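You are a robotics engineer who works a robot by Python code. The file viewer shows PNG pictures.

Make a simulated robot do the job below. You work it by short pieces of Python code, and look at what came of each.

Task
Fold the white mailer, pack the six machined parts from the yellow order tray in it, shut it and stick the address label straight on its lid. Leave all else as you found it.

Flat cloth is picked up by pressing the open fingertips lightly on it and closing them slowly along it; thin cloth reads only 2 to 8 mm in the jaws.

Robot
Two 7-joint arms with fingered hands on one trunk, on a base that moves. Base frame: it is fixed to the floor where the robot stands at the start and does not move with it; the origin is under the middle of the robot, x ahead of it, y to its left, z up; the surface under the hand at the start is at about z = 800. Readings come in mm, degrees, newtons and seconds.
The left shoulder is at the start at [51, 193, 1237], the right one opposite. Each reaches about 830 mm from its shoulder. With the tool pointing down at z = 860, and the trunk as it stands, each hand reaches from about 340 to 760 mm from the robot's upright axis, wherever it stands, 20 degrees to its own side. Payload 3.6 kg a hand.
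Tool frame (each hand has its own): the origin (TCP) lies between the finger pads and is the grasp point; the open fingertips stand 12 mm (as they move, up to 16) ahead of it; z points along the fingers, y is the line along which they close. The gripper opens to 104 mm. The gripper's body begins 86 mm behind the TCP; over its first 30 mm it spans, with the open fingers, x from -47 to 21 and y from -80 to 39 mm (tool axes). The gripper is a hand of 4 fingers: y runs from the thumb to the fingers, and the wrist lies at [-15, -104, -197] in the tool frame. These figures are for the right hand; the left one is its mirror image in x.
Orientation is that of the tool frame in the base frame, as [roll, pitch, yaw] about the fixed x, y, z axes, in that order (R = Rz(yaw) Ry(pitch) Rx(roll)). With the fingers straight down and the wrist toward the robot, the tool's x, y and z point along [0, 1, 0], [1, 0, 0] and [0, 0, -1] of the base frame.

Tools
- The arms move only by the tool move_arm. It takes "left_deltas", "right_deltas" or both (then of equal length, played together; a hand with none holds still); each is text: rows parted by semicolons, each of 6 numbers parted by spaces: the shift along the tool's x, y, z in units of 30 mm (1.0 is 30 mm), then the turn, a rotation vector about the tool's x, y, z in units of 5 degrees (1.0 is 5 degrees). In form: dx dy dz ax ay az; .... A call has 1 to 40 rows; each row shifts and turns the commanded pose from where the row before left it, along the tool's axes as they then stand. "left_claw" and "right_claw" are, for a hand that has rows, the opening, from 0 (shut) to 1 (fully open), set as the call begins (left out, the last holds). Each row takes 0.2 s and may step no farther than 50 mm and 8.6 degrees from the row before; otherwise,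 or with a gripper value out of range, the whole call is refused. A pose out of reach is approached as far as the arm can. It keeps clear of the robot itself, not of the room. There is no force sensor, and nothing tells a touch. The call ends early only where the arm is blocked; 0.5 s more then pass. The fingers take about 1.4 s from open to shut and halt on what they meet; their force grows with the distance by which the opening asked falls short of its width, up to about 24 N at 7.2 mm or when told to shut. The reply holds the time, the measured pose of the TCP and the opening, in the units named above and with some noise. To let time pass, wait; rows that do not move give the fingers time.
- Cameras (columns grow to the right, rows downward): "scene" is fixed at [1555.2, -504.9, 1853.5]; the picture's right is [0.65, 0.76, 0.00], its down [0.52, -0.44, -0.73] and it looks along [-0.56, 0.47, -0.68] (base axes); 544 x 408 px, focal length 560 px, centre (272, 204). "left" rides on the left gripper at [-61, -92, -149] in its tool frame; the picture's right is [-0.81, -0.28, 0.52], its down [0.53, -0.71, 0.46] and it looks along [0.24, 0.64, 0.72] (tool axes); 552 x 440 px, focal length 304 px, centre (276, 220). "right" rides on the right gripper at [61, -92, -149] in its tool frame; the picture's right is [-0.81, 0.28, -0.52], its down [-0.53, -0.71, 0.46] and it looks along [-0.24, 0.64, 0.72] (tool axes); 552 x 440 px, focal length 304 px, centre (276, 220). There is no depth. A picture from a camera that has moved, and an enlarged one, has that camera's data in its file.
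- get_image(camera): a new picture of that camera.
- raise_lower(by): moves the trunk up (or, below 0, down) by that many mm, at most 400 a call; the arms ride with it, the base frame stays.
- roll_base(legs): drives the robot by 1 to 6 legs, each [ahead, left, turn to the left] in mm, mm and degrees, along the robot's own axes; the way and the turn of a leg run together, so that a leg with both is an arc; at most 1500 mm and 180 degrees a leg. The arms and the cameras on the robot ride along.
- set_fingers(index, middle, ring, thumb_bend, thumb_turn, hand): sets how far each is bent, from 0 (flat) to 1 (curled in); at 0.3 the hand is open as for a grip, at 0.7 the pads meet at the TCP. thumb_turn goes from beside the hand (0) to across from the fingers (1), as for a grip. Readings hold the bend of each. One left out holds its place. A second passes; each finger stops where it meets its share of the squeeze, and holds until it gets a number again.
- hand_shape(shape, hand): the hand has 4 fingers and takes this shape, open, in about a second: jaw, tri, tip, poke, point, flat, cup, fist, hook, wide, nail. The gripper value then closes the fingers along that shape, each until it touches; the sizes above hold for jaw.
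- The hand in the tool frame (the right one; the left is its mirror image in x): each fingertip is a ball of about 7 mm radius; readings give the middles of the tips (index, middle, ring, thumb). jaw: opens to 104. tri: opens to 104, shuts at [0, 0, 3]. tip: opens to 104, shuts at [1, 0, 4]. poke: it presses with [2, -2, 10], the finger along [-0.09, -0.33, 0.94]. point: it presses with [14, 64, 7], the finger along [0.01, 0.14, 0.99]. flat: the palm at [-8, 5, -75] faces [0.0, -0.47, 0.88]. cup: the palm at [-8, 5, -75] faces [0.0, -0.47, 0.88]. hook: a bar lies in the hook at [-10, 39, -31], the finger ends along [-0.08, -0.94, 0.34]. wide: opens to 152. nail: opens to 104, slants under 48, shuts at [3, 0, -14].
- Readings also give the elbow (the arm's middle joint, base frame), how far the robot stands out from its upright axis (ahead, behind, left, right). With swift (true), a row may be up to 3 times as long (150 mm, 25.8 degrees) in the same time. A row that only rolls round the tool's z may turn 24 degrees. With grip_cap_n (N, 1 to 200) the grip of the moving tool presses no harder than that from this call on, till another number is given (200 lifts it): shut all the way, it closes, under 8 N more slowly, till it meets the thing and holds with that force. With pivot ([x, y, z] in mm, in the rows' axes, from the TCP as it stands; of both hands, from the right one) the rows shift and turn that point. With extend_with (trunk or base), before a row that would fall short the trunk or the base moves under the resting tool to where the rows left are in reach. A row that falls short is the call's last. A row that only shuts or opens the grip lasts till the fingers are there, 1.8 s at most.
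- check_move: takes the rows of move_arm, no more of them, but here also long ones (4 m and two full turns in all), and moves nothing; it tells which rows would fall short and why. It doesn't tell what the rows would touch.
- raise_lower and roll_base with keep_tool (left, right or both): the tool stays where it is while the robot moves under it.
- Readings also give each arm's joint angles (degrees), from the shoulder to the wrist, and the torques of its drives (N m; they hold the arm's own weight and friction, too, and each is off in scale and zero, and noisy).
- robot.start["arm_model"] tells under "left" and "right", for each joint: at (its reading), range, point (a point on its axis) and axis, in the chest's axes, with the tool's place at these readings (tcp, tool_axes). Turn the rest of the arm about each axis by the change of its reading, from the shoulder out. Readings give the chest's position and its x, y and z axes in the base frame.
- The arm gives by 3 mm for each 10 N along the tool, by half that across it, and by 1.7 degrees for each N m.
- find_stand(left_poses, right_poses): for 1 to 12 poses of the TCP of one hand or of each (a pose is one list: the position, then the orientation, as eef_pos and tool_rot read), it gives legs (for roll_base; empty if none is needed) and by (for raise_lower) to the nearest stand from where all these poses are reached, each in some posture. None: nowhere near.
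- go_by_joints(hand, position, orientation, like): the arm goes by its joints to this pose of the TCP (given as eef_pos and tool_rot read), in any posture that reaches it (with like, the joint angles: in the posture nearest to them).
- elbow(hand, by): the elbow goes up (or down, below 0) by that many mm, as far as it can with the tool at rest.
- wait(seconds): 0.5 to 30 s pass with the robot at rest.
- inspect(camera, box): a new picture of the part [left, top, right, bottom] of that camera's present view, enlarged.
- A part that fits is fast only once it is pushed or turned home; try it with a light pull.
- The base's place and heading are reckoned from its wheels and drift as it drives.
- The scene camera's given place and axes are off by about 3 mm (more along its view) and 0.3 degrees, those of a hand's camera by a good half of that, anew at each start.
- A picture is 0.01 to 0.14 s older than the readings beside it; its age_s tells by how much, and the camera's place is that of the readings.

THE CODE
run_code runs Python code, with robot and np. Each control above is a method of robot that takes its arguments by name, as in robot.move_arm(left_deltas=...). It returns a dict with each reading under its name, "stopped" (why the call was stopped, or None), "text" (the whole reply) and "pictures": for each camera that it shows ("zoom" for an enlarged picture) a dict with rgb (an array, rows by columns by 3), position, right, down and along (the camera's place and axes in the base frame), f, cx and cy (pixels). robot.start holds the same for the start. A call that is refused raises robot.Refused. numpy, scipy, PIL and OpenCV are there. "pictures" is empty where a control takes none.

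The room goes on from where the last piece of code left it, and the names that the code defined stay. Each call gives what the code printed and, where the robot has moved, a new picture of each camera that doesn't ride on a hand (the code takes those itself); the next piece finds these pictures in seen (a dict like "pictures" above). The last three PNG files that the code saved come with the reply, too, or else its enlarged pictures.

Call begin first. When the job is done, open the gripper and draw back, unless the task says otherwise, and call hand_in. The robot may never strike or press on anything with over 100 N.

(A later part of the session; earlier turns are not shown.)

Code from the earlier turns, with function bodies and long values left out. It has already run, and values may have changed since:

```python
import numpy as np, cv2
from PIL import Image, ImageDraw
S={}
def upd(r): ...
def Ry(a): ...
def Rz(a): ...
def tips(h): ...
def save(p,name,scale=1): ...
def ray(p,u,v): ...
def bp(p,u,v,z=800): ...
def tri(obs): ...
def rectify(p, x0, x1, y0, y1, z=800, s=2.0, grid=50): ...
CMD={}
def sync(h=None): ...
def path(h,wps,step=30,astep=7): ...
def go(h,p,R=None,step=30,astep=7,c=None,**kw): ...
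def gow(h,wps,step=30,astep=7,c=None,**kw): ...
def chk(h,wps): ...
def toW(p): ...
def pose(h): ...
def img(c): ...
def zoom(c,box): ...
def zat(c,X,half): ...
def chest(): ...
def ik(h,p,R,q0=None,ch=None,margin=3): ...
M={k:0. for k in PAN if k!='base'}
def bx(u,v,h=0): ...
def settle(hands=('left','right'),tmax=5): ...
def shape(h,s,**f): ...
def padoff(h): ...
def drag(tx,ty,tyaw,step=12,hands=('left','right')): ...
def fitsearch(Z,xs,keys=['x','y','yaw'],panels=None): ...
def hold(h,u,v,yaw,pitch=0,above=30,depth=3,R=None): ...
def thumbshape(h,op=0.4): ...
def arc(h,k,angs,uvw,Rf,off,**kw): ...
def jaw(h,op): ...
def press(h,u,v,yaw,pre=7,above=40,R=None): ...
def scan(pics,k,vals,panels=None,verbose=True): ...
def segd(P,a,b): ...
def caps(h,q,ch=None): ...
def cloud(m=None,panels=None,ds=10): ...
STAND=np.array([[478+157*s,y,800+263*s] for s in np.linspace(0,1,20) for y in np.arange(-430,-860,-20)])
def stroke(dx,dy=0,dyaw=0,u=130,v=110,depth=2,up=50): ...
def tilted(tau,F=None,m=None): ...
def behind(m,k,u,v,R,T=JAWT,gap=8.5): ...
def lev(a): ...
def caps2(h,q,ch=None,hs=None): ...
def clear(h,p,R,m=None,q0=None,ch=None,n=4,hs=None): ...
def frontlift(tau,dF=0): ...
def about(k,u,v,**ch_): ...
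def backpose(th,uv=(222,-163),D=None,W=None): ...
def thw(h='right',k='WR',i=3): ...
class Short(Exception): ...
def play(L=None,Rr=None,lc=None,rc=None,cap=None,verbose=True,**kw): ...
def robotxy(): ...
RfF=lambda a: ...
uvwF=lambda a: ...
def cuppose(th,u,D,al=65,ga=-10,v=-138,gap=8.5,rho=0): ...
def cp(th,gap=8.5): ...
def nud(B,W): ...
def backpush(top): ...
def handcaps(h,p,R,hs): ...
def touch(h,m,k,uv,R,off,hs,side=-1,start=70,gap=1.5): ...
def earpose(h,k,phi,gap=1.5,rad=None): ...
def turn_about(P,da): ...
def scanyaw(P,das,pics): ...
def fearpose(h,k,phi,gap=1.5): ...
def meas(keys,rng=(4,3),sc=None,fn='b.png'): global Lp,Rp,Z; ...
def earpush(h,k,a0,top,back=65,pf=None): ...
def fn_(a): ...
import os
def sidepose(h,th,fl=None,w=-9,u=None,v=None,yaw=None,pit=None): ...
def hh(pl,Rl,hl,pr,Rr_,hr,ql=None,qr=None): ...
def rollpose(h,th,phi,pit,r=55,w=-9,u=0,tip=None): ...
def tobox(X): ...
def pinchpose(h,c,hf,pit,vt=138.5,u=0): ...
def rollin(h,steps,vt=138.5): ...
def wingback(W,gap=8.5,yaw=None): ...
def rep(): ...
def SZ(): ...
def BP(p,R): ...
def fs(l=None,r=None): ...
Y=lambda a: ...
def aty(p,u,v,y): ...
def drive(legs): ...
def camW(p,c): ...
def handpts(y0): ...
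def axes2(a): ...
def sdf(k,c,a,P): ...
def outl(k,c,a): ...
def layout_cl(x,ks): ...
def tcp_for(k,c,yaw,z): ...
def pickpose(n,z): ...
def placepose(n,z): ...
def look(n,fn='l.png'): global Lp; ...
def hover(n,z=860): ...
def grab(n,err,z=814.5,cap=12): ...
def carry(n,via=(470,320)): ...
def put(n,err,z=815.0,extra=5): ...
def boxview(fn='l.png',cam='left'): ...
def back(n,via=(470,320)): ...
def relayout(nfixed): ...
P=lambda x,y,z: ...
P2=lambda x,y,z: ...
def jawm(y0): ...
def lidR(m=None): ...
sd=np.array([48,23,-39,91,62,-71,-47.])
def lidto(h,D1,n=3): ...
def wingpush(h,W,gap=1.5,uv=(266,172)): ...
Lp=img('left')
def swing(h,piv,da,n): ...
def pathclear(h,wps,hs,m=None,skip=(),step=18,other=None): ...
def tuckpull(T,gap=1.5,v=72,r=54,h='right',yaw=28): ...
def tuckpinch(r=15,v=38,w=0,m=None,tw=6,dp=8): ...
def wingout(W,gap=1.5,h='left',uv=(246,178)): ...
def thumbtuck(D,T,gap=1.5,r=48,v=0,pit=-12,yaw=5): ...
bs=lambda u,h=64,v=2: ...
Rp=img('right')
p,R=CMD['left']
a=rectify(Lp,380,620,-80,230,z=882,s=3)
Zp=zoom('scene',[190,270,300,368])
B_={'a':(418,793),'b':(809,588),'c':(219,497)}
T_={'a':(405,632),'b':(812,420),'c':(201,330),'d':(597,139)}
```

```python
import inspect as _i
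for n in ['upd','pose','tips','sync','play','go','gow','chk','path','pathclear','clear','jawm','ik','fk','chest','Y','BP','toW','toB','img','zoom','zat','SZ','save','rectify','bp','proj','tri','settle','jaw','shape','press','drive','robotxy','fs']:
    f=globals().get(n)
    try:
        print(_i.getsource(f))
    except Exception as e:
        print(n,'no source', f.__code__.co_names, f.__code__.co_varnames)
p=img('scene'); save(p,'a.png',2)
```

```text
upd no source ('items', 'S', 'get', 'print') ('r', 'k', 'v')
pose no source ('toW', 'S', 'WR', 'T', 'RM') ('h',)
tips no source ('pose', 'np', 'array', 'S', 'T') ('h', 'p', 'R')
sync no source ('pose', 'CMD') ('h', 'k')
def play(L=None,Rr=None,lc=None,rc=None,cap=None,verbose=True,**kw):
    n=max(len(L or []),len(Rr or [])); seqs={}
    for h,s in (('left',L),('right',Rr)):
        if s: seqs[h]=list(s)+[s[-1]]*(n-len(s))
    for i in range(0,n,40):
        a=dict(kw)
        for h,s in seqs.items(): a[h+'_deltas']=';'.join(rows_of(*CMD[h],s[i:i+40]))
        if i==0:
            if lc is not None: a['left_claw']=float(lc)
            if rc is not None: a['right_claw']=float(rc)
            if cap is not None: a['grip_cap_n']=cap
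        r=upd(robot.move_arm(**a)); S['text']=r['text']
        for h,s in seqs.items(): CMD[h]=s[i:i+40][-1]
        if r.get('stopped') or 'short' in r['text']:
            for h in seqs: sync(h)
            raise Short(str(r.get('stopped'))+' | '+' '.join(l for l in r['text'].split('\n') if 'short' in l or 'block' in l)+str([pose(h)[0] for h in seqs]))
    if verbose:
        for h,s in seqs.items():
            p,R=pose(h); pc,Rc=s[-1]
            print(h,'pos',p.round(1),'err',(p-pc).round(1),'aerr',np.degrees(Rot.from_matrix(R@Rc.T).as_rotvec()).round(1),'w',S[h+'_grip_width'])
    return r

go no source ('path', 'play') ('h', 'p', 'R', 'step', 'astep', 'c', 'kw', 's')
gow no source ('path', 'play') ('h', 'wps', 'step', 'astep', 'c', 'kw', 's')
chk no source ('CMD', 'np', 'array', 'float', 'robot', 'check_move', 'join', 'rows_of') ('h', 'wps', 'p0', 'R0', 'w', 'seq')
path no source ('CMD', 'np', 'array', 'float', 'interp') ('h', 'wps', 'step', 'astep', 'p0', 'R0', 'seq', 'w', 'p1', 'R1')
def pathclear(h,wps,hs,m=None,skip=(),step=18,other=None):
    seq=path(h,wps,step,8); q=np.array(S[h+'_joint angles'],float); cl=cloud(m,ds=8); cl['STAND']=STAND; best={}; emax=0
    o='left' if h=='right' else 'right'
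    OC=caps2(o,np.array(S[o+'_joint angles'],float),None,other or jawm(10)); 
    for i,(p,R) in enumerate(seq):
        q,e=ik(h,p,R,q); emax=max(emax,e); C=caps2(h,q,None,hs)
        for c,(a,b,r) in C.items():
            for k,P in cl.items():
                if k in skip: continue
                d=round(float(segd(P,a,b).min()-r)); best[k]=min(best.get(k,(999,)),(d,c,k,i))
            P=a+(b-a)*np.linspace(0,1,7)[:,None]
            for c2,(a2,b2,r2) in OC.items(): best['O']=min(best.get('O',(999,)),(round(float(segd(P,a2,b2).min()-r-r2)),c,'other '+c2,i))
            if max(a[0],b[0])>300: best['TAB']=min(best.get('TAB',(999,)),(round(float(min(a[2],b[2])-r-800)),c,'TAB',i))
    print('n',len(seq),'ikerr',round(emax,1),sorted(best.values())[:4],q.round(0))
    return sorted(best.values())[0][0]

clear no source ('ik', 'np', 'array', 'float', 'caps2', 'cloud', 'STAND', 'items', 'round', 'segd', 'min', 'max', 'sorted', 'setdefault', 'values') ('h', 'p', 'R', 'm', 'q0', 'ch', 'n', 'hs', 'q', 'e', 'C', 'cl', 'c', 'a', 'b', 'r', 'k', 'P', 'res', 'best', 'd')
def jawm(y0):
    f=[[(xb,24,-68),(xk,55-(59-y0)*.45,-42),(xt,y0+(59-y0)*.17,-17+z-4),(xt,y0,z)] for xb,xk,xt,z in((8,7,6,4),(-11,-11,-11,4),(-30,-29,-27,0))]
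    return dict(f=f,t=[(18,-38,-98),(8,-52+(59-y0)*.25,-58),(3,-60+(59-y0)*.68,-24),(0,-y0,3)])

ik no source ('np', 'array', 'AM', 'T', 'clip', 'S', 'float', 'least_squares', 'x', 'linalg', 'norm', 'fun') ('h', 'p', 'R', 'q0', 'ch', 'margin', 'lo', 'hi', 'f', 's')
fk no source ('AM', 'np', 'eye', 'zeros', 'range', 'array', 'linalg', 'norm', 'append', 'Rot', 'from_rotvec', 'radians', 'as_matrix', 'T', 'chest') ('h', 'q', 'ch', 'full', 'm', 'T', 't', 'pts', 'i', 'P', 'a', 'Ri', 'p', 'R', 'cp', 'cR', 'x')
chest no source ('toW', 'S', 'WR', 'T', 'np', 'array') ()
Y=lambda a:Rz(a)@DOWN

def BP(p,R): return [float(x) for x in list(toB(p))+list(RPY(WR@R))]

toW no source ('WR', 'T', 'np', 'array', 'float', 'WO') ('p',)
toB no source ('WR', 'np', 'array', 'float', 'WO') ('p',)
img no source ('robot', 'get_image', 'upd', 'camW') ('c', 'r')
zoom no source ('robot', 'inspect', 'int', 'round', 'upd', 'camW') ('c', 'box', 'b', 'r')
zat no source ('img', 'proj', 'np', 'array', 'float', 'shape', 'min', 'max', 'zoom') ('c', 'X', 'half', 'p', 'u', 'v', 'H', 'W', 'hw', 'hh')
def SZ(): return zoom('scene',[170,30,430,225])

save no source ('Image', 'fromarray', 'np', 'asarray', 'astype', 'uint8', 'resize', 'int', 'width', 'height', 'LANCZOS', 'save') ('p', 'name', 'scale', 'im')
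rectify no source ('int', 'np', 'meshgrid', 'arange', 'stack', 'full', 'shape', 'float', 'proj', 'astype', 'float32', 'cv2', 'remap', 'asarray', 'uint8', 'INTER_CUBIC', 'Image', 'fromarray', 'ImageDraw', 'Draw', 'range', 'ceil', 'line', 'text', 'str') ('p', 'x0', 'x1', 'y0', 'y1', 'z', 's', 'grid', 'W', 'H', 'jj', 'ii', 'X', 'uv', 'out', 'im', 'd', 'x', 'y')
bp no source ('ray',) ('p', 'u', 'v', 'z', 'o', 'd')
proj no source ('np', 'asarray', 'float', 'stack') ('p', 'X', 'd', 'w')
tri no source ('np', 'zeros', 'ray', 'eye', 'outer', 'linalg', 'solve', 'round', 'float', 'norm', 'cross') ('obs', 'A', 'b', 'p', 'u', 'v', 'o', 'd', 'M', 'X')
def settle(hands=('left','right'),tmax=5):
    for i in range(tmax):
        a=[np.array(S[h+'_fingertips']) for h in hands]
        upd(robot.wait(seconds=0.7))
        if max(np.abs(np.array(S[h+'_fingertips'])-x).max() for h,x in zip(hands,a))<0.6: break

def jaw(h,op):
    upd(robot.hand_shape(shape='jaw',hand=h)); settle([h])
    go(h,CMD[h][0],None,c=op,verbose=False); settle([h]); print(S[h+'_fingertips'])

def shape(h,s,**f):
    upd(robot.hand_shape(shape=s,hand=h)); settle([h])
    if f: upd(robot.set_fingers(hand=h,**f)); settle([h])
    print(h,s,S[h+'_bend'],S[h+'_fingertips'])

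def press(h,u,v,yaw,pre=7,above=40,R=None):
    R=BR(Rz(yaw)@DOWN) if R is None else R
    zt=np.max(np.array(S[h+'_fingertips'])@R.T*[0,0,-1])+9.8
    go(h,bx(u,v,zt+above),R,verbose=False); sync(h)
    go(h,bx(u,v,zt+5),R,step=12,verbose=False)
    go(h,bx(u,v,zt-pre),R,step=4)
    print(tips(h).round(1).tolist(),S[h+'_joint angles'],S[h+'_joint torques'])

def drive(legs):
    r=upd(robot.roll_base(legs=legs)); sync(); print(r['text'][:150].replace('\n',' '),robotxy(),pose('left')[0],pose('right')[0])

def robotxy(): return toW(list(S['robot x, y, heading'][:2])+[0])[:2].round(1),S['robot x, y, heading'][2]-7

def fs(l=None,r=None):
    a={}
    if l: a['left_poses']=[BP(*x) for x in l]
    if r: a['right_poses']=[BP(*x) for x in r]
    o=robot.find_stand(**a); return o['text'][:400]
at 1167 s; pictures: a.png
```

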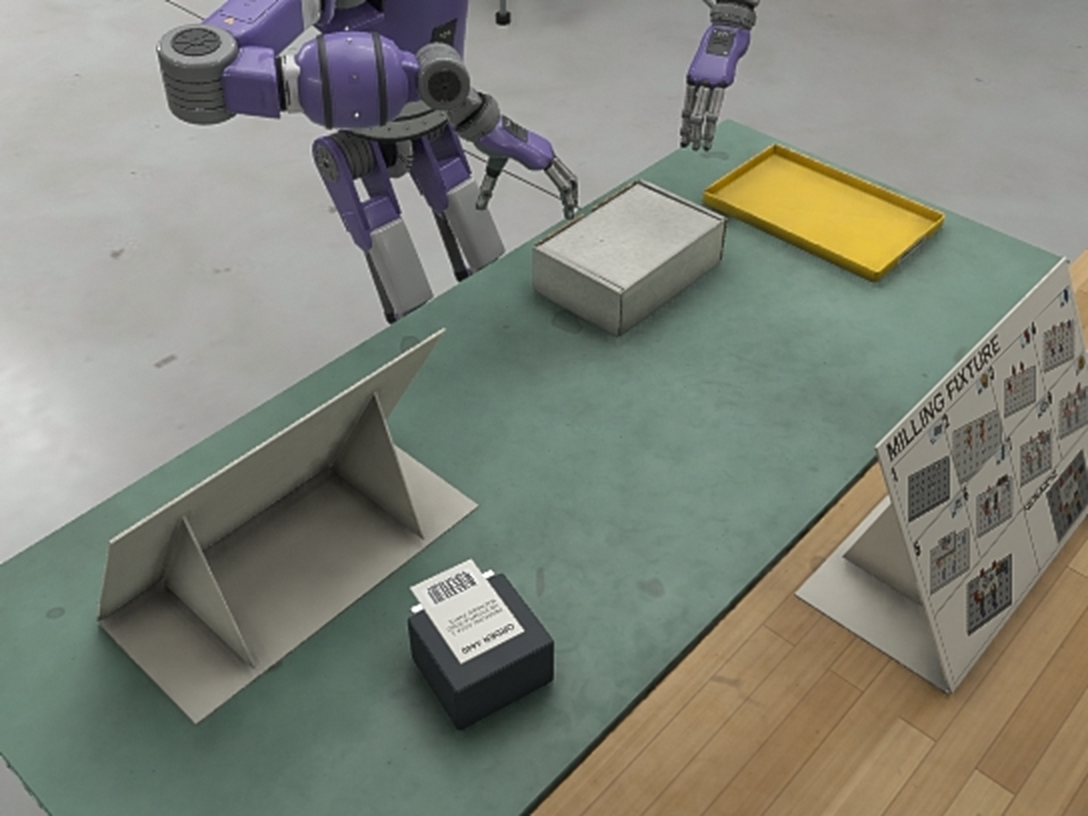

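```python
B0=np.array([[0,-1,0],[0,0,-1],[1,0,0]],float).T   # columns x,y,z
def SUP(az,tilt=0): return Rz(az)@Ry(tilt)@B0
print(SUP(0,20).round(2), np.linalg.det(B0))
LA=dict(o=np.array([764.5,-570,875.]),yaw=-15.2)
def lab(s,t=0,z=0): return LA['o']+Rz(LA['yaw'])@np.array([s,t,z],float)
cp,cR=chest(); rxy,hd=robotxy(); print(cp,rxy,hd)
cp0=Rz(-hd)@(cp-np.array([*rxy,0])); cR0=Rz(-hd)@cR
print(cp0,cR0.round(3))
def chestat(x,y,h,dz=0): return (np.array([x,y,dz],float)+Rz(h)@cp0, Rz(h)@cR0)
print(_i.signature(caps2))
AMx=robot.start['arm_model']['left']
print(AMx if not isinstance(AMx,dict) else {k:v for k,v in AMx.items()})
```

```text
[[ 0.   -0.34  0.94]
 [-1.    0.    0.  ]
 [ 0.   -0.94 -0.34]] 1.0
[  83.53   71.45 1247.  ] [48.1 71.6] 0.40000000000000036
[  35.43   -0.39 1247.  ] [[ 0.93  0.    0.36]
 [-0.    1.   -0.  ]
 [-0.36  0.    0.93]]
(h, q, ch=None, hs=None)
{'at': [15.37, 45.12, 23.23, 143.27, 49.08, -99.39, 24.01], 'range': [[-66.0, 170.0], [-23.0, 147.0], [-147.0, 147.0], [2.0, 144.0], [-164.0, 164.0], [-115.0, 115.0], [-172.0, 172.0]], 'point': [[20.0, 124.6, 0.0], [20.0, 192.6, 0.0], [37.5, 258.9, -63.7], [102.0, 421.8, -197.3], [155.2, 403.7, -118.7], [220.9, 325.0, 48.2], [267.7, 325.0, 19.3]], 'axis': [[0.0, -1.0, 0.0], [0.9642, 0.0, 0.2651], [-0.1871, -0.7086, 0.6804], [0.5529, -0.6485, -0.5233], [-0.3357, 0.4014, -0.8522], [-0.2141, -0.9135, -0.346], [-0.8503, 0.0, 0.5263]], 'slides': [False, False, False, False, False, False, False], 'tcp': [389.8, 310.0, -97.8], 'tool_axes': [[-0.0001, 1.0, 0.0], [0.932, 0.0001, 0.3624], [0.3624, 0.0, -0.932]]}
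at 1167 s; pictures: none, as the robot has not moved
```

```python
RNG=np.array(AMx['range'])
def boxcloud(P4,z0,z1,ds=10):
    P4=np.array(P4,float); out=[]
    for a in np.linspace(0,1,12):
        for b in np.linspace(0,1,12):
            q=P4[0]*(1-a)*(1-b)+P4[1]*a*(1-b)+P4[2]*a*b+P4[3]*(1-a)*b
            out.append([*q,z1])
            if a in(0,1) or b in (0,1):
                out+= [[*q,z] for z in np.arange(z0,z1,ds)]
    return np.array(out)
PRN=boxcloud([(815,-525),(916,-551),(885,-662),(783,-636)],800,874)
GUS=np.array([[x,y,z] for y in(-500,-780) for z in np.arange(800,1000,10) for x in np.linspace(480+(z-800)*155/263,640-(z-800)*0.2,8)])
def clr(h,q,ch,hs):
    C=caps2(h,q,ch,hs); best={}
    for c,(a,b,r) in C.items():
        for k,P in (('ST',STAND),('GU',GUS),('PR',PRN)):
            best[k]=min(best.get(k,(999,)),(round(float(segd(P,a,b).min()-r)),c))
        if max(a[0],b[0])>300: best['TAB']=min(best.get('TAB',(999,)),(round(float(min(a[2],b[2])-r-800)),c))
    return best
rs=np.random.RandomState(0)
seeds=[[48,23,-39,91,62,-71,-47],[60,20,0,50,-90,0,0],[60,20,0,50,90,0,90],[60,20,-30,60,-60,40,-60],[60,20,-30,60,60,-40,120],[60,20,-30,60,60,-40,-120]]
for (x,y,hd) in [(90,-300,-30),(100,-250,-30),(100,-330,-15),(100,-400,-15),(100,-400,0)]:
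    ch=chestat(x,y,hd)
    for az,tl in [(-60,10),(-50,10)]:
        R=SUP(az,tl); out=[]
        for s in seeds:
            q,e=ik('left',lab(15),R,np.array(s,float),ch)
            if e<1.5: out.append((round(float(np.minimum(q-RNG[:,0],RNG[:,1]-q).min())),q.round(0).tolist(),clr('left',q,ch,jawm(25))))
        out.sort(key=lambda t:-t[0])
        print((x,y,hd),az,tl,len(out))
        for o in out[:2]: print('   ',o)
```

```text
(90, -300, -30) -60 10 4
    (38, [71.0, 18.0, -49.0, 51.0, -126.0, 42.0, -13.0], {'ST': (3, 'fore'), 'GU': (57, 'wrist'), 'PR': (9, 'idx2'), 'TAB': (35, 'idx0')})
    (35, [70.0, 16.0, -43.0, 51.0, -129.0, 44.0, -15.0], {'ST': (1, 'fore'), 'GU': (57, 'wrist'), 'PR': (9, 'idx2'), 'TAB': (35, 'idx0')})
(90, -300, -30) -50 10 6
    (19, [68.0, 15.0, -43.0, 56.0, -145.0, 45.0, 5.0], {'ST': (-13, 'fore'), 'GU': (31, 'wrist'), 'PR': (10, 'idx2'), 'TAB': (35, 'idx0')})
    (17, [67.0, 14.0, -40.0, 56.0, -147.0, 46.0, 3.0], {'ST': (-14, 'fore'), 'GU': (31, 'wrist'), 'PR': (10, 'idx2'), 'TAB': (35, 'idx0')})
(100, -250, -30) -60 10 4
    (33, [77.0, 10.0, -55.0, 39.0, -124.0, 38.0, -12.0], {'ST': (2, 'fore'), 'GU': (57, 'wrist'), 'PR': (9, 'idx2'), 'TAB': (35, 'idx0')})
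    (31, [74.0, 8.0, -44.0, 39.0, -131.0, 41.0, -15.0], {'ST': (1, 'fore'), 'GU': (57, 'wrist'), 'PR': (9, 'idx2'), 'TAB': (35, 'idx0')})
(100, -250, -30) -50 10 6
    (18, [73.0, 7.0, -47.0, 44.0, -146.0, 41.0, 7.0], {'ST': (-13, 'fore'), 'GU': (31, 'wrist'), 'PR': (10, 'idx2'), 'TAB': (35, 'idx0')})
    (15, [72.0, 6.0, -42.0, 44.0, -149.0, 42.0, 5.0], {'ST': (-14, 'fore'), 'GU': (31, 'wrist'), 'PR': (10, 'idx2'), 'TAB': (35, 'idx0')})
(100, -330, -15) -60 10 4
    (24, [81.0, 1.0, -63.0, 33.0, -110.0, 37.0, -27.0], {'ST': (-8, 'fore'), 'GU': (57, 'wrist'), 'PR': (9, 'idx2'), 'TAB': (35, 'idx0')})
    (21, [77.0, -2.0, -46.0, 33.0, -124.0, 41.0, -30.0], {'ST': (-10, 'fore'), 'GU': (57, 'wrist'), 'PR': (9, 'idx2'), 'TAB': (35, 'idx0')})
(100, -330, -15) -50 10 6
    (23, [75.0, -0.0, -55.0, 41.0, -136.0, 39.0, -3.0], {'ST': (-17, 'fore'), 'GU': (31, 'wrist'), 'PR': (10, 'idx2'), 'TAB': (35, 'idx0')})
    (21, [73.0, -2.0, -48.0, 41.0, -140.0, 41.0, -6.0], {'ST': (-18, 'fore'), 'GU': (31, 'wrist'), 'PR': (10, 'idx2'), 'TAB': (35, 'idx0')})
(100, -400, -15) -60 10 4
    (37, [73.0, 14.0, -55.0, 53.0, -117.0, 43.0, -23.0], {'ST': (-5, 'fore'), 'GU': (57, 'wrist'), 'PR': (9, 'idx2'), 'TAB': (35, 'idx0')})
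    (35, [70.0, 12.0, -48.0, 53.0, -122.0, 46.0, -25.0], {'ST': (-8, 'fore'), 'GU': (57, 'wrist'), 'PR': (9, 'idx2'), 'TAB': (35, 'idx0')})
(100, -400, -15) -50 10 6
    (27, [68.0, 12.0, -49.0, 59.0, -137.0, 46.0, -4.0], {'ST': (-18, 'fore'), 'GU': (31, 'wrist'), 'PR': (10, 'idx2'), 'TAB': (35, 'idx0')})
    (25, [67.0, 11.0, -46.0, 59.0, -139.0, 47.0, -6.0], {'ST': (-19, 'fore'), 'GU': (31, 'wrist'), 'PR': (10, 'idx2'), 'TAB': (35, 'idx0')})
(100, -400, 0) -60 10 0
(100, -400, 0) -50 10 4
    (10, [82.0, -13.0, -68.0, 23.0, -110.0, 34.0, -25.0], {'ST': (-22, 'fore'), 'GU': (31, 'wrist'), 'PR': (10, 'idx2'), 'TAB': (35, 'idx0')})
    (8, [78.0, -15.0, -48.0, 23.0, -128.0, 38.0, -28.0], {'ST': (-23, 'fore'), 'GU': (31, 'wrist'), 'PR': (10, 'idx2'), 'TAB': (35, 'idx0')})
at 1167 s; pictures: none, as the robot has not moved
```

```python
for (x,y,hd) in [(90,-300,-30),(90,-200,-35),(90,-250,-45),(90,-180,-45),(90,-330,-45)]:
    ch=chestat(x,y,hd)
    for az,tl in [(-70,10),(-78,10),(-86,10),(-78,18)]:
        R=SUP(az,tl); out=[]
        for s in [[71,18,-49,51,-126,42,-13],[71,40,-70,51,-100,42,-13]]:
            q,e=ik('left',lab(15),R,np.array(s,float),ch)
            if e<1.5: out.append((round(float(np.minimum(q-RNG[:,0],RNG[:,1]-q).min())),q.round(0).tolist(),clr('left',q,ch,jawm(25))))
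        out.sort(key=lambda t:-t[0])
        print((x,y,hd),az,tl,out[:1])
print(STAND.min(0),STAND.max(0))
```

```text
(90, -300, -30) -70 10 [(40, [80.0, 20.0, -66.0, 42.0, -95.0, 38.0, -35.0], {'ST': (15, 'fore'), 'GU': (80, 'palmB'), 'PR': (8, 'idx2'), 'TAB': (35, 'idx0')})]
(90, -300, -30) -78 10 [(26, [78.0, 12.0, -37.0, 28.0, -106.0, 50.0, -59.0], {'ST': (15, 'fore'), 'GU': (89, 'palmB'), 'PR': (8, 'idx2'), 'TAB': (35, 'idx0')})]
(90, -300, -30) -86 10 []
(90, -300, -30) -78 18 [(20, [83.0, 9.0, -41.0, 22.0, -111.0, 55.0, -54.0], {'ST': (-6, 'fore'), 'GU': (88, 'fore'), 'PR': (10, 'idx2'), 'TAB': (42, 'idx0')})]
(90, -200, -35) -70 10 []
(90, -200, -35) -78 10 []
(90, -200, -35) -86 10 []
(90, -200, -35) -78 18 []
(90, -250, -45) -70 10 [(53, [76.0, 38.0, -66.0, 55.0, -100.0, 33.0, -19.0], {'ST': (27, 'fore'), 'GU': (80, 'palmB'), 'PR': (8, 'idx2'), 'TAB': (35, 'idx0')})]
(90, -250, -45) -78 10 [(45, [68.0, 30.0, -37.0, 47.0, -106.0, 48.0, -43.0], {'ST': (32, 'fore'), 'GU': (89, 'palmB'), 'PR': (8, 'idx2'), 'TAB': (35, 'idx0')})]
(90, -250, -45) -86 10 [(31, [73.0, 26.0, -32.0, 33.0, -101.0, 54.0, -62.0], {'ST': (35, 'fore'), 'GU': (98, 'palmB'), 'PR': (8, 'idx2'), 'TAB': (35, 'idx0')})]
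(90, -250, -45) -78 18 [(42, [74.0, 29.0, -42.0, 44.0, -111.0, 54.0, -37.0], {'ST': (13, 'fore'), 'GU': (90, 'palmB'), 'PR': (10, 'idx2'), 'TAB': (42, 'idx0')})]
(90, -180, -45) -70 10 [(27, [78.0, 17.0, -41.0, 29.0, -113.0, 40.0, -35.0], {'ST': (15, 'fore'), 'GU': (80, 'palmB'), 'PR': (8, 'idx2'), 'TAB': (35, 'idx0')})]
(90, -180, -45) -78 10 []
(90, -180, -45) -86 10 []
(90, -180, -45) -78 18 []
(90, -330, -45) -70 10 [(67, [69.0, 52.0, -64.0, 69.0, -97.0, 31.0, -19.0], {'ST': (27, 'fore'), 'GU': (80, 'palmB'), 'PR': (8, 'idx2'), 'TAB': (35, 'idx0')})]
(90, -330, -45) -78 10 [(60, [57.0, 42.0, -34.0, 62.0, -101.0, 48.0, -42.0], {'ST': (33, 'fore'), 'GU': (89, 'palmB'), 'PR': (8, 'idx2'), 'TAB': (35, 'idx0')})]
(90, -330, -45) -86 10 [(51, [61.0, 39.0, -30.0, 53.0, -96.0, 56.0, -58.0], {'ST': (39, 'fore'), 'GU': (98, 'palmB'), 'PR': (8, 'idx2'), 'TAB': (35, 'idx0')})]
(90, -330, -45) -78 18 [(60, [74.0, 49.0, -64.0, 62.0, -91.0, 45.0, -32.0], {'ST': (19, 'fore'), 'GU': (90, 'palmB'), 'PR': (10, 'idx2'), 'TAB': (42, 'idx0')})]
[ 478. -850.  800.] [ 635. -430. 1063.]
at 1167 s; pictures: none, as the robot has not moved
```

```python
Rg=Rz(15.2)@SUP(-80,5)   # tool in label frame
for (x,y,hd) in [(48,72,0),(0,50,0),(0,0,0),(40,150,-20),(40,200,-30),(40,100,-20)]:
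    ch=chestat(x,y,hd)
    for th in (27,):
        R=Rz(1)@Ry(th)@Rg; p=np.array([557,47,883])+Rz(1)@Ry(th)@np.array([-99,0,0])
        for s in ([57,42,-34,62,-101,48,-42],[57,42,-34,62,79,-48,138]):
            q,e=ik('left',p,R,np.array(s,float),ch)
            print((x,y,hd),round(e,1),q.round(0),clear('left',p,R,None,q,ch,3,jawm(7)) if s[4]<0 else '')
        q,e=ik('right',np.array([540,47,893]),Y(60),np.array(sd,float),ch); print('   right',round(e,1),q.round(0))
```

```text
(48, 72, 0) 0.0 [  53.   36.  -49.  114. -107.   70.    1.] (array([  53.,   36.,  -49.,  114., -107.,   70.,    1.]), 0.0, [(22, 'idx0', 'D'), (22, 'idx1', 'D'), (29, 'idx2', 'D')])
(48, 72, 0) 0.0 [ 36.  14. -22. 114.  58. -96. 169.] 
   right 0.0 [ 53.  20. -35. 100.  48. -79. -19.]
(0, 50, 0) 0.0 [  58.   36.  -48.  104. -100.   71.   -7.] (array([  58.,   36.,  -48.,  104., -100.,   71.,   -7.]), 0.0, [(22, 'idx0', 'D'), (22, 'idx1', 'D'), (29, 'idx2', 'D')])
(0, 50, 0) 0.0 [ 48.  26. -32. 104.  70. -84. 169.] 
   right 0.0 [ 60.  14. -37.  85.  49. -75. -23.]
(0, 0, 0) 0.0 [ 56.  43. -45. 104. -94.  70. -13.] (array([ 56.,  43., -45., 104., -94.,  70., -13.]), 0.0, [(22, 'idx0', 'D'), (22, 'idx1', 'D'), (29, 'idx2', 'D')])
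(0, 0, 0) 0.0 [ 56.  43. -45. 104.  86. -70. 167.] 
   right 0.0 [ 62.   8. -39.  82.  44. -74. -20.]
(40, 150, -20) 0.0 [  40.   43.  -37.  123. -117.   66.   15.] (array([  40.,   43.,  -37.,  123., -117.,   66.,   15.]), 0.0, [(22, 'idx0', 'D'), (22, 'idx1', 'D'), (29, 'idx2', 'D')])
(40, 150, -20) 0.0 [  25.    4.   -3.  123.   44. -102.  169.] 
   right 0.0 [ 64.   7. -43.  79.  56. -77. -36.]
(40, 200, -30) 0.0 [  33.   43.  -29.  125. -124.   66.   22.] (array([  33.,   43.,  -29.,  125., -124.,   66.,   22.]), 0.0, [(22, 'idx0', 'D'), (22, 'idx1', 'D'), (29, 'idx2', 'D')])
(40, 200, -30) 0.0 [  23.   -2.    4.  125.   37. -103.  169.] 
   right 0.0 [ 70.  -1. -45.  66.  60. -77. -48.]
(40, 100, -20) 0.0 [  36.   55.  -35.  125. -109.   58.   11.] (array([  36.,   55.,  -35.,  125., -109.,   58.,   11.]), 0.0, [(22, 'idx0', 'D'), (22, 'idx1', 'D'), (29, 'idx2', 'D')])
(40, 100, -20) 13.9 [ 125.   56. -144.  121.  118.   -8.  169.] 
   right 0.0 [ 64.   1. -46.  78.  52. -76. -32.]
at 1167 s; pictures: none, as the robot has not moved
```

```python
sync()
go('right',[380,-200,1030],Y(30))
pL=np.array([520,330,1100.]); 
go('left',pL,Y(-50))
RL=SUP(-35,5)
pT=np.array([540,330,1090.])
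q,e=ik('left',pT,RL,np.array([58,36,-48,104,-100,60,-20.])); print(q.round(0),e,S['left_joint angles'])
b=BP(pT,RL)
try:
    r=upd(robot.go_by_joints(hand='left',position=b[:3],orientation=b[3:],like=[float(x) for x in q])); sync()
    print(r['stopped'],pose('left')[0],S['left_joint angles'])
except robot.Refused as ex: print('refused',ex)
```

```text
right pos [ 379.2 -200.2 1028.5] err [-0.8 -0.2 -1.5] aerr [0.  0.1 0.1] w 101.1
left pos [ 519.7  332.8 1099.7] err [-0.3  2.8 -0.3] aerr [-0.1  0.1  0.1] w 94.5
[  26.   57.    8.  127. -107.   72.   -4.] 0.00405501717401273 [84.3, 69.2, -46.2, 107.9, 96.4, -74.7, -15.1]
None [ 540.35  330.01 1090.5 ] [24.5, 66.3, 5.0, 126.5, -103.2, 62.6, -2.0]
at 1175 s; pictures: scene
```

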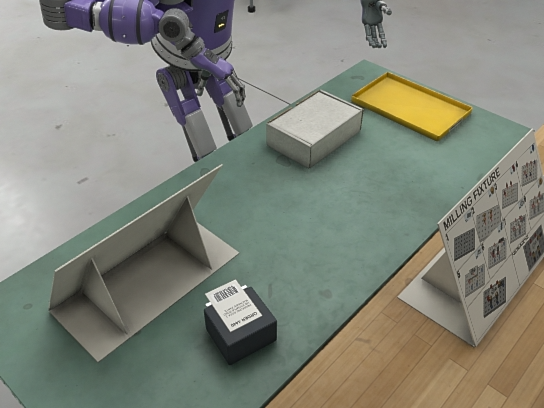

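```python
drive([[0,-122,0],[0,0,-45.4]])
print(S['stands out'],S['left_joint angles'])
p=img('left'); save(p,'l.png',2)
```

```text
time: 1178.7 left_eef_pos: [663.5, 236.9, 1090.9] left_tool_rot: [-95.0, -0.2, -164.3] left_grip_width: 94.5 left_shape: jaw left_bend: [0.33, 0.34, 0 (array([ 50.5, -50. ]), -45.9) [ 574.47 -221.66 1090.9 ] [  81.7  -471.87 1027.1 ]
[510.0, 260.0, 556.0, 570.0] [24.6, 66.2, 4.9, 126.6, -103.3, 62.6, -1.8]
at 1179 s; pictures: scene, l.png
```

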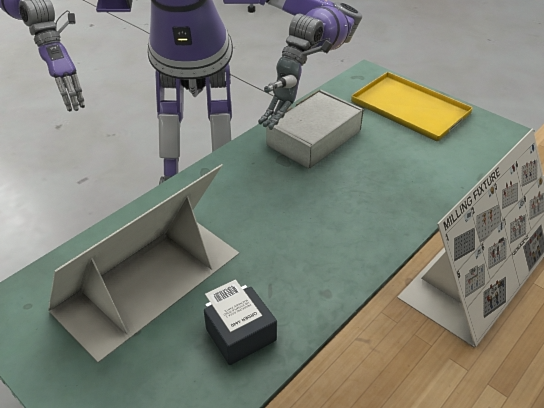

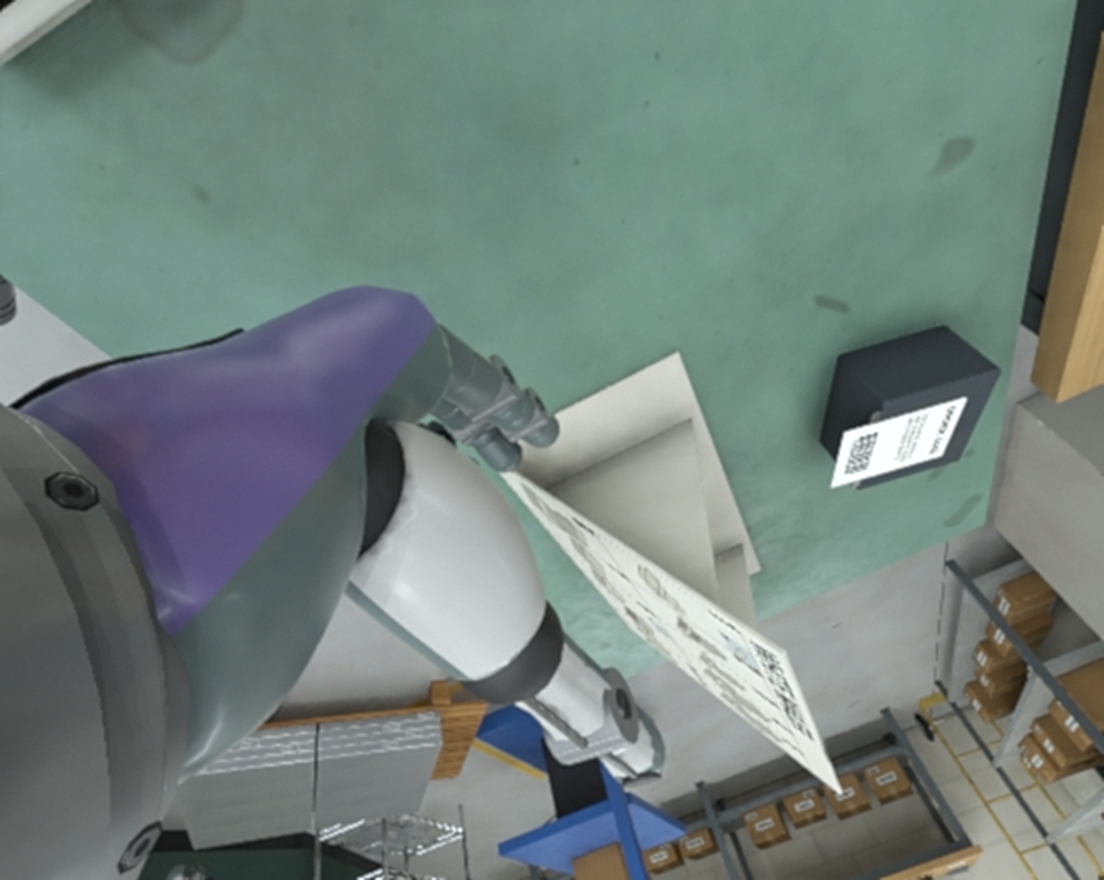

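```python
go('left',[690,-210,1050],SUP(-80,5))
(xy,hd)=robotxy(); d=Rz(-hd)@np.array([80-xy[0],-320-xy[1],0]); print(d)
r=upd(robot.roll_base(legs=[[float(d[0]),float(d[1]),0]],keep_tool='left')); sync()
print(r['stopped'],robotxy(),pose('left')[0],pose('right')[0],S['left_joint angles'],chest()[0])
p=img('left'); save(p,'l.png',2)
```

```text
left pos [ 690.1 -211.2 1050. ] err [ 0.1 -1.2 -0. ] aerr [ 0.1  0.  -0. ] w 94.5
[ 214.42 -166.71    0.  ]
None (array([  77.7, -315.2]), -46.1) [ 689.88 -214.68 1050.7 ] [ 108.94 -739.89 1027.5 ] [-11.9, 49.6, 61.8, 97.8, -80.5, 87.2, -56.5] [ 100.65 -338.09 1246.5 ]
at 1187 s; pictures: scene, l.png
```

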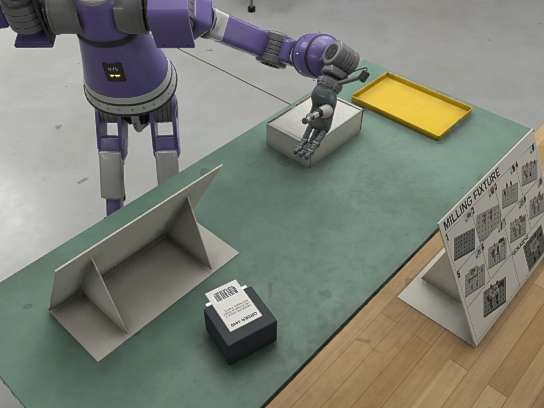

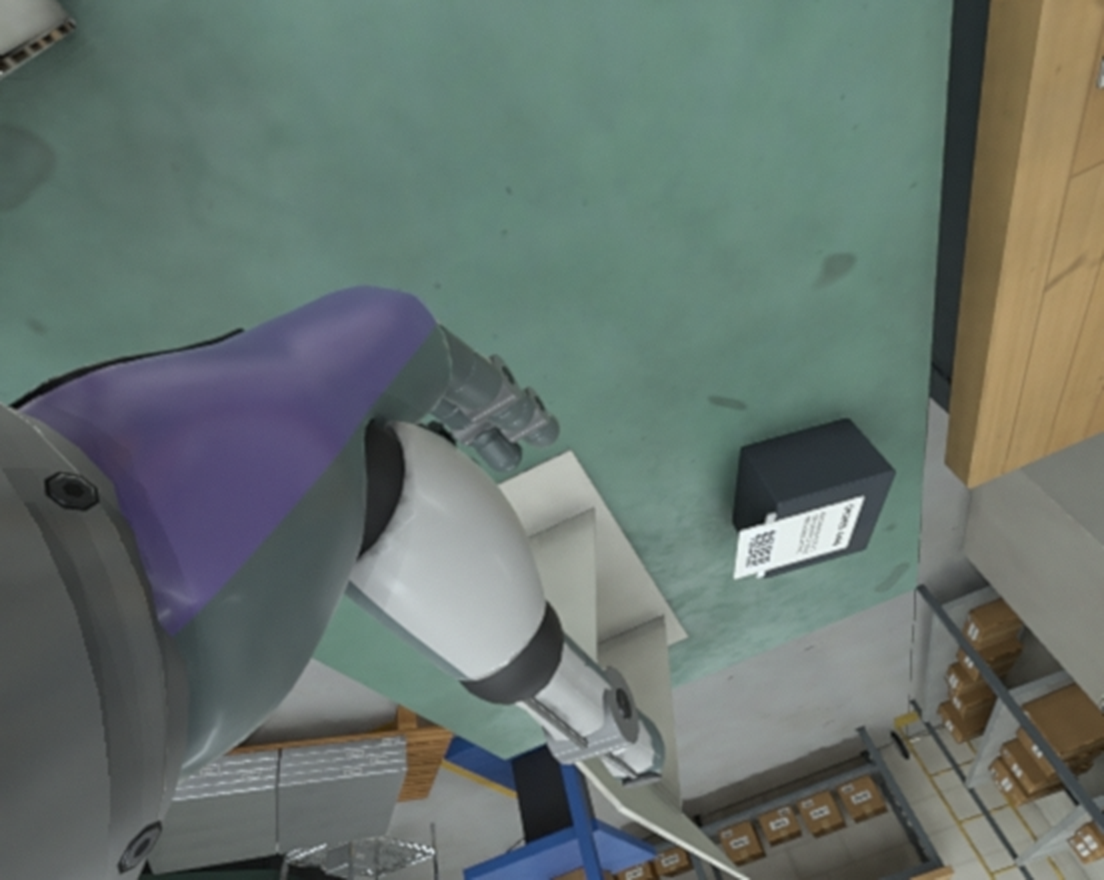

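```python
def pc2(h,wps,hs,step=20):
    seq=path(h,wps,step,8); q=np.array(S[h+'_joint angles'],float); best={}; emax=0
    for i,(p,R) in enumerate(seq):
        q,e=ik(h,p,R,q); emax=max(emax,e)
        for k,v in clr(h,q,None,hs).items(): best[k]=min(best.get(k,(999,)),v+(i,))
    print(len(seq),round(emax,1),best,q.round(0))
print(toW(S['left_elbow']))
RG=SUP(-80,5)
pc2('left',[([755,-400,930],RG)],jawm(30))
pc2('left',[([755,-400,930],RG),(lab(15)-RG[:,2]*90,RG),(lab(15),RG)],jawm(30))
print(chk('left',[([755,-400,930],RG),(lab(15)-RG[:,2]*90,RG),(lab(15),RG)]))
```

```text
[ 370.52   19.39 1077.9 ]
12 0.0 {'ST': (139, 'th2', 7), 'GU': (136, 'ring2', 11), 'PR': (130, 'idx2', 11), 'TAB': (84, 'idx0', 11)} [ 24.  50.  10.  82. -95.  64. -54.]
22 0.0 {'ST': (35, 'fore', 21), 'GU': (87, 'palmB', 20), 'PR': (8, 'idx2', 21), 'TAB': (29, 'idx0', 21)} [  56.   31.  -10.   52. -110.   56.  -58.]
every row is in reach
left fingertips at the last pose, as now bent (base frame): [[914.0, -84.0, 820.0], [898.0, -89.0, 820.0], [881.0, -91.0, 820.0], [911.0, -94.0, 929.0]]
at 1187 s; pictures: scene
```

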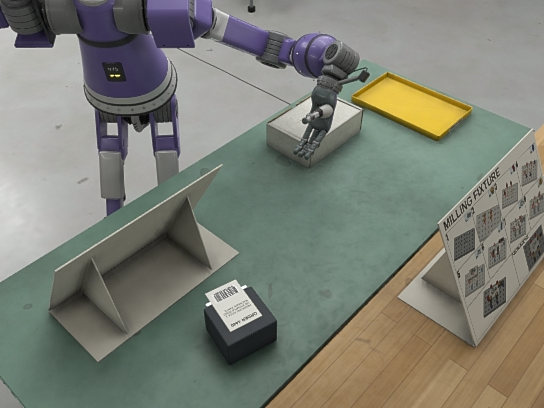

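```python
go('left',[740,-380,990],RG,c=0.3); settle(['left']); print(S['left_fingertips'],S['left_joint angles'])
A1=zat('left',lab(55),75); save(A1,'a1.png',1.5)
go('left',[760,-450,890],RG); print(S['left_joint angles'],toW(S['left_elbow']))
A2=zat('left',lab(55),110); save(A2,'a2.png',1.5)
p=img('left'); save(p,'l.png',2)
```

```text
left pos [ 740.1 -379.1  990. ] err [ 0.1  0.9 -0. ] aerr [-0.1 -0.  -0. ] w 31.1
[[-6.3, 21.4, 4.0], [10.9, 23.1, 3.8], [28.0, 23.0, -0.7], [0.8, -24.2, 3.1]] [13.6, 59.0, 17.3, 92.0, -87.4, 62.7, -46.8]
left pos [ 759.  -449.1  890.8] err [-1.   0.9  0.8] aerr [-0.1 -0.  -0. ] w 31.2
[33.2, 47.0, -2.8, 73.6, -95.3, 56.7, -56.2] [ 466.21 -115.38 1036.3 ]
at 1191 s; pictures: scene, a1.png, a2.png, l.png
```

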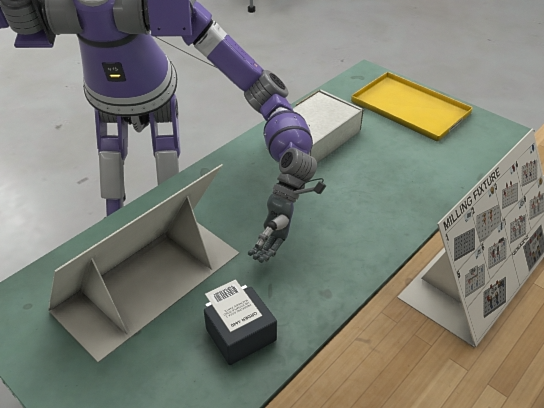

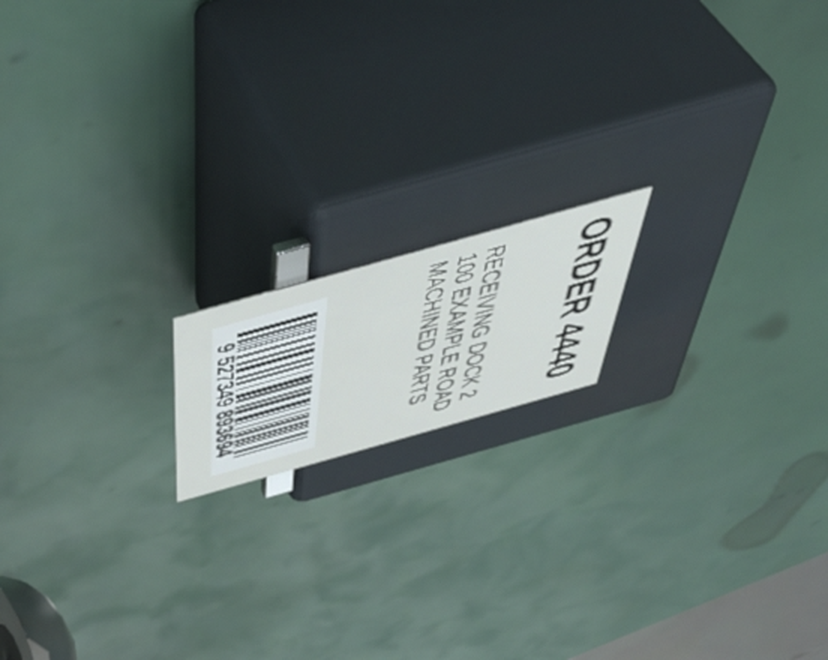

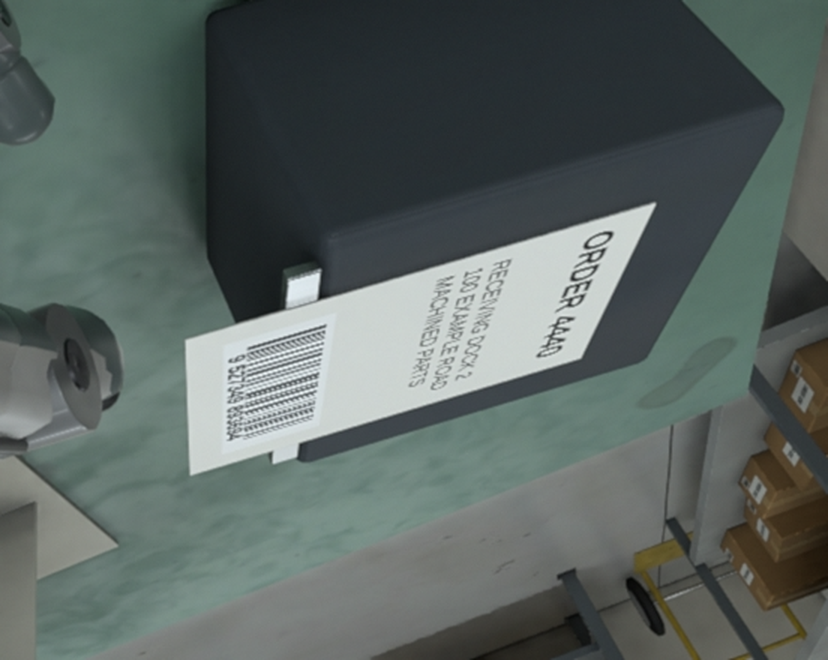

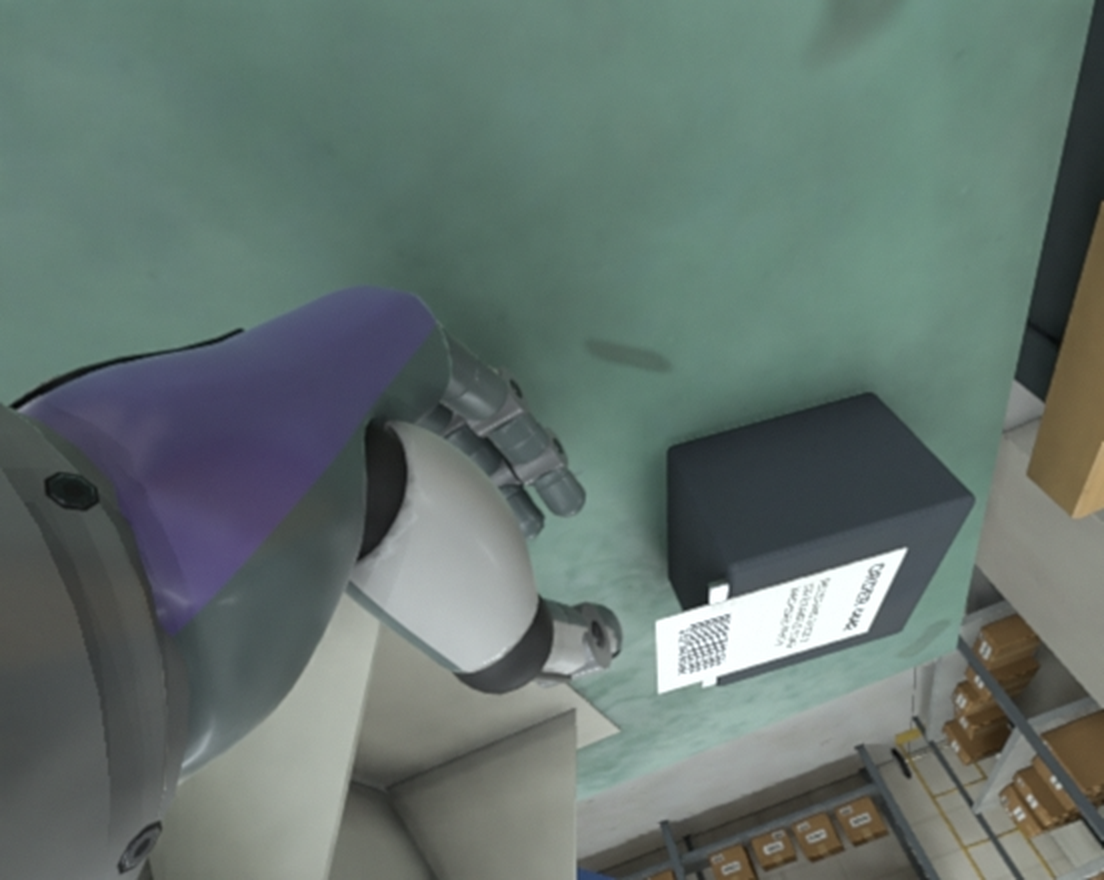

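```python
c1=np.array([(173,318),(177,502),(598,383),(652,186),(273,244),(310,241),(266,498)])/1.5
c2=np.array([(186,339),(190,475),(582,358),(656,202),(283,270),(321,266),(274,464)])/1.5
XS=[]
for a,b in zip(c1,c2):
    X,e=tri([(A1,*a),(A2,*b)]); XS.append(X); print(X.round(1),e,bp(A1,*a,875).round(1),bp(A2,*b,875).round(1))
XS=np.array(XS)
print([round(float(np.linalg.norm(XS[i]-XS[(i+1)%4])),1) for i in range(4)])
o=(XS[0]+XS[1])/2; f=(XS[2]+XS[3])/2; print(o,f,np.degrees(np.arctan2(*(f-o)[[1,0]])))
```

```text
[ 769.3 -539.3  875.7] [0.5, 0.5] [ 768.8 -539.8  875. ] [ 769.5 -541.2  875. ]
[ 748.8 -612.8  875.4] [0.3, 0.3] [ 748.5 -613.1  875. ] [ 748.9 -614.2  875. ]
[ 858.1 -642.1  876.3] [0.1, 0.1] [ 858.5 -644.5  875. ] [ 858.9 -645.8  875. ]
[ 877.6 -567.8  876.9] [0.1, 0.1] [ 878.4 -570.9  875. ] [ 879.1 -572.2  875. ]
[ 795.4 -532.1  873.9] [0.2, 0.2] [ 795.2 -530.4  875. ] [ 795.6 -530.   875. ]
[ 803.  -535.5  874.8] [0.3, 0.3] [ 802.7 -535.1  875. ] [ 803.3 -535.3  875. ]
[ 769.4 -630.1  874.9] [0.4, 0.4] [ 769.  -629.6  875. ] [ 769.8 -630.2  875. ]
[76.3, 113.2, 76.8, 112.0]
[ 759.06 -576.02  875.53] [ 867.86 -604.96  876.61] -14.89107082354002
at 1191 s; pictures: none, as the robot has not moved
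```

```python
LA=dict(o=np.array([759.1,-576.1,875.5]),yaw=-15.0)
go('left',[755,-430,940],RG)
for shp in ('tri','tip'):
    shape('left',shp)
    for c in (0.3,0.0):
        go('left',CMD['left'][0],None,c=c,verbose=False,cap=8); settle(['left']); print(shp,c,S['left_grip_width'],S['left_fingertips'],S['left_bend'])
    p=zat('scene',pose('left')[0],45); save(p,shp+'.png',1.5)
p=img('left'); save(p,'l.png',2)
```

```text
left pos [ 752.3 -428.1  940. ] err [-2.7  1.9 -0. ] aerr [-0.1 -0.   0.1] w 31.2
left tri [0.31, 0.3, 0.95, 0.35, 0.97] [[-9.2, 55.8, 2.1], [8.9, 59.2, 4.3], [24.8, -6.6, -54.7], [0.9, -59.5, 0.0]]
tri 0.3 30.6 [[-9.0, 23.6, 3.3], [8.8, 23.0, 3.7], [24.8, -6.6, -54.7], [0.4, -22.6, 2.9]] [0.58, 0.58, 0.95, 0.58, 1.0]
tri 0.0 0.0 [[-9.5, 3.2, 4.2], [7.7, 2.4, 4.1], [24.6, -3.8, -66.6], [-0.4, -4.6, 2.4]] [0.7, 0.71, 1.0, 0.7, 1.0]
left tip [0.3, 0.93, 0.95, 0.34, 0.97] [[0.5, 57.7, 1.9], [8.6, -3.4, -46.9], [25.4, -7.2, -54.7], [0.4, -59.8, 1.0]]
tip 0.3 28.8 [[0.5, 23.3, 3.9], [9.2, -3.9, -46.8], [25.4, -7.2, -54.7], [0.4, -24.1, 3.4]] [0.57, 0.93, 0.95, 0.59, 1.0]
tip 0.0 0.0 [[-1.1, 6.1, 3.8], [8.7, -2.1, -58.4], [24.8, -4.0, -65.8], [-0.4, -4.2, 3.3]] [0.7, 1.0, 1.0, 0.7, 1.0]
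at 1212 s; pictures: scene, tri.png, tip.png, l.png
```

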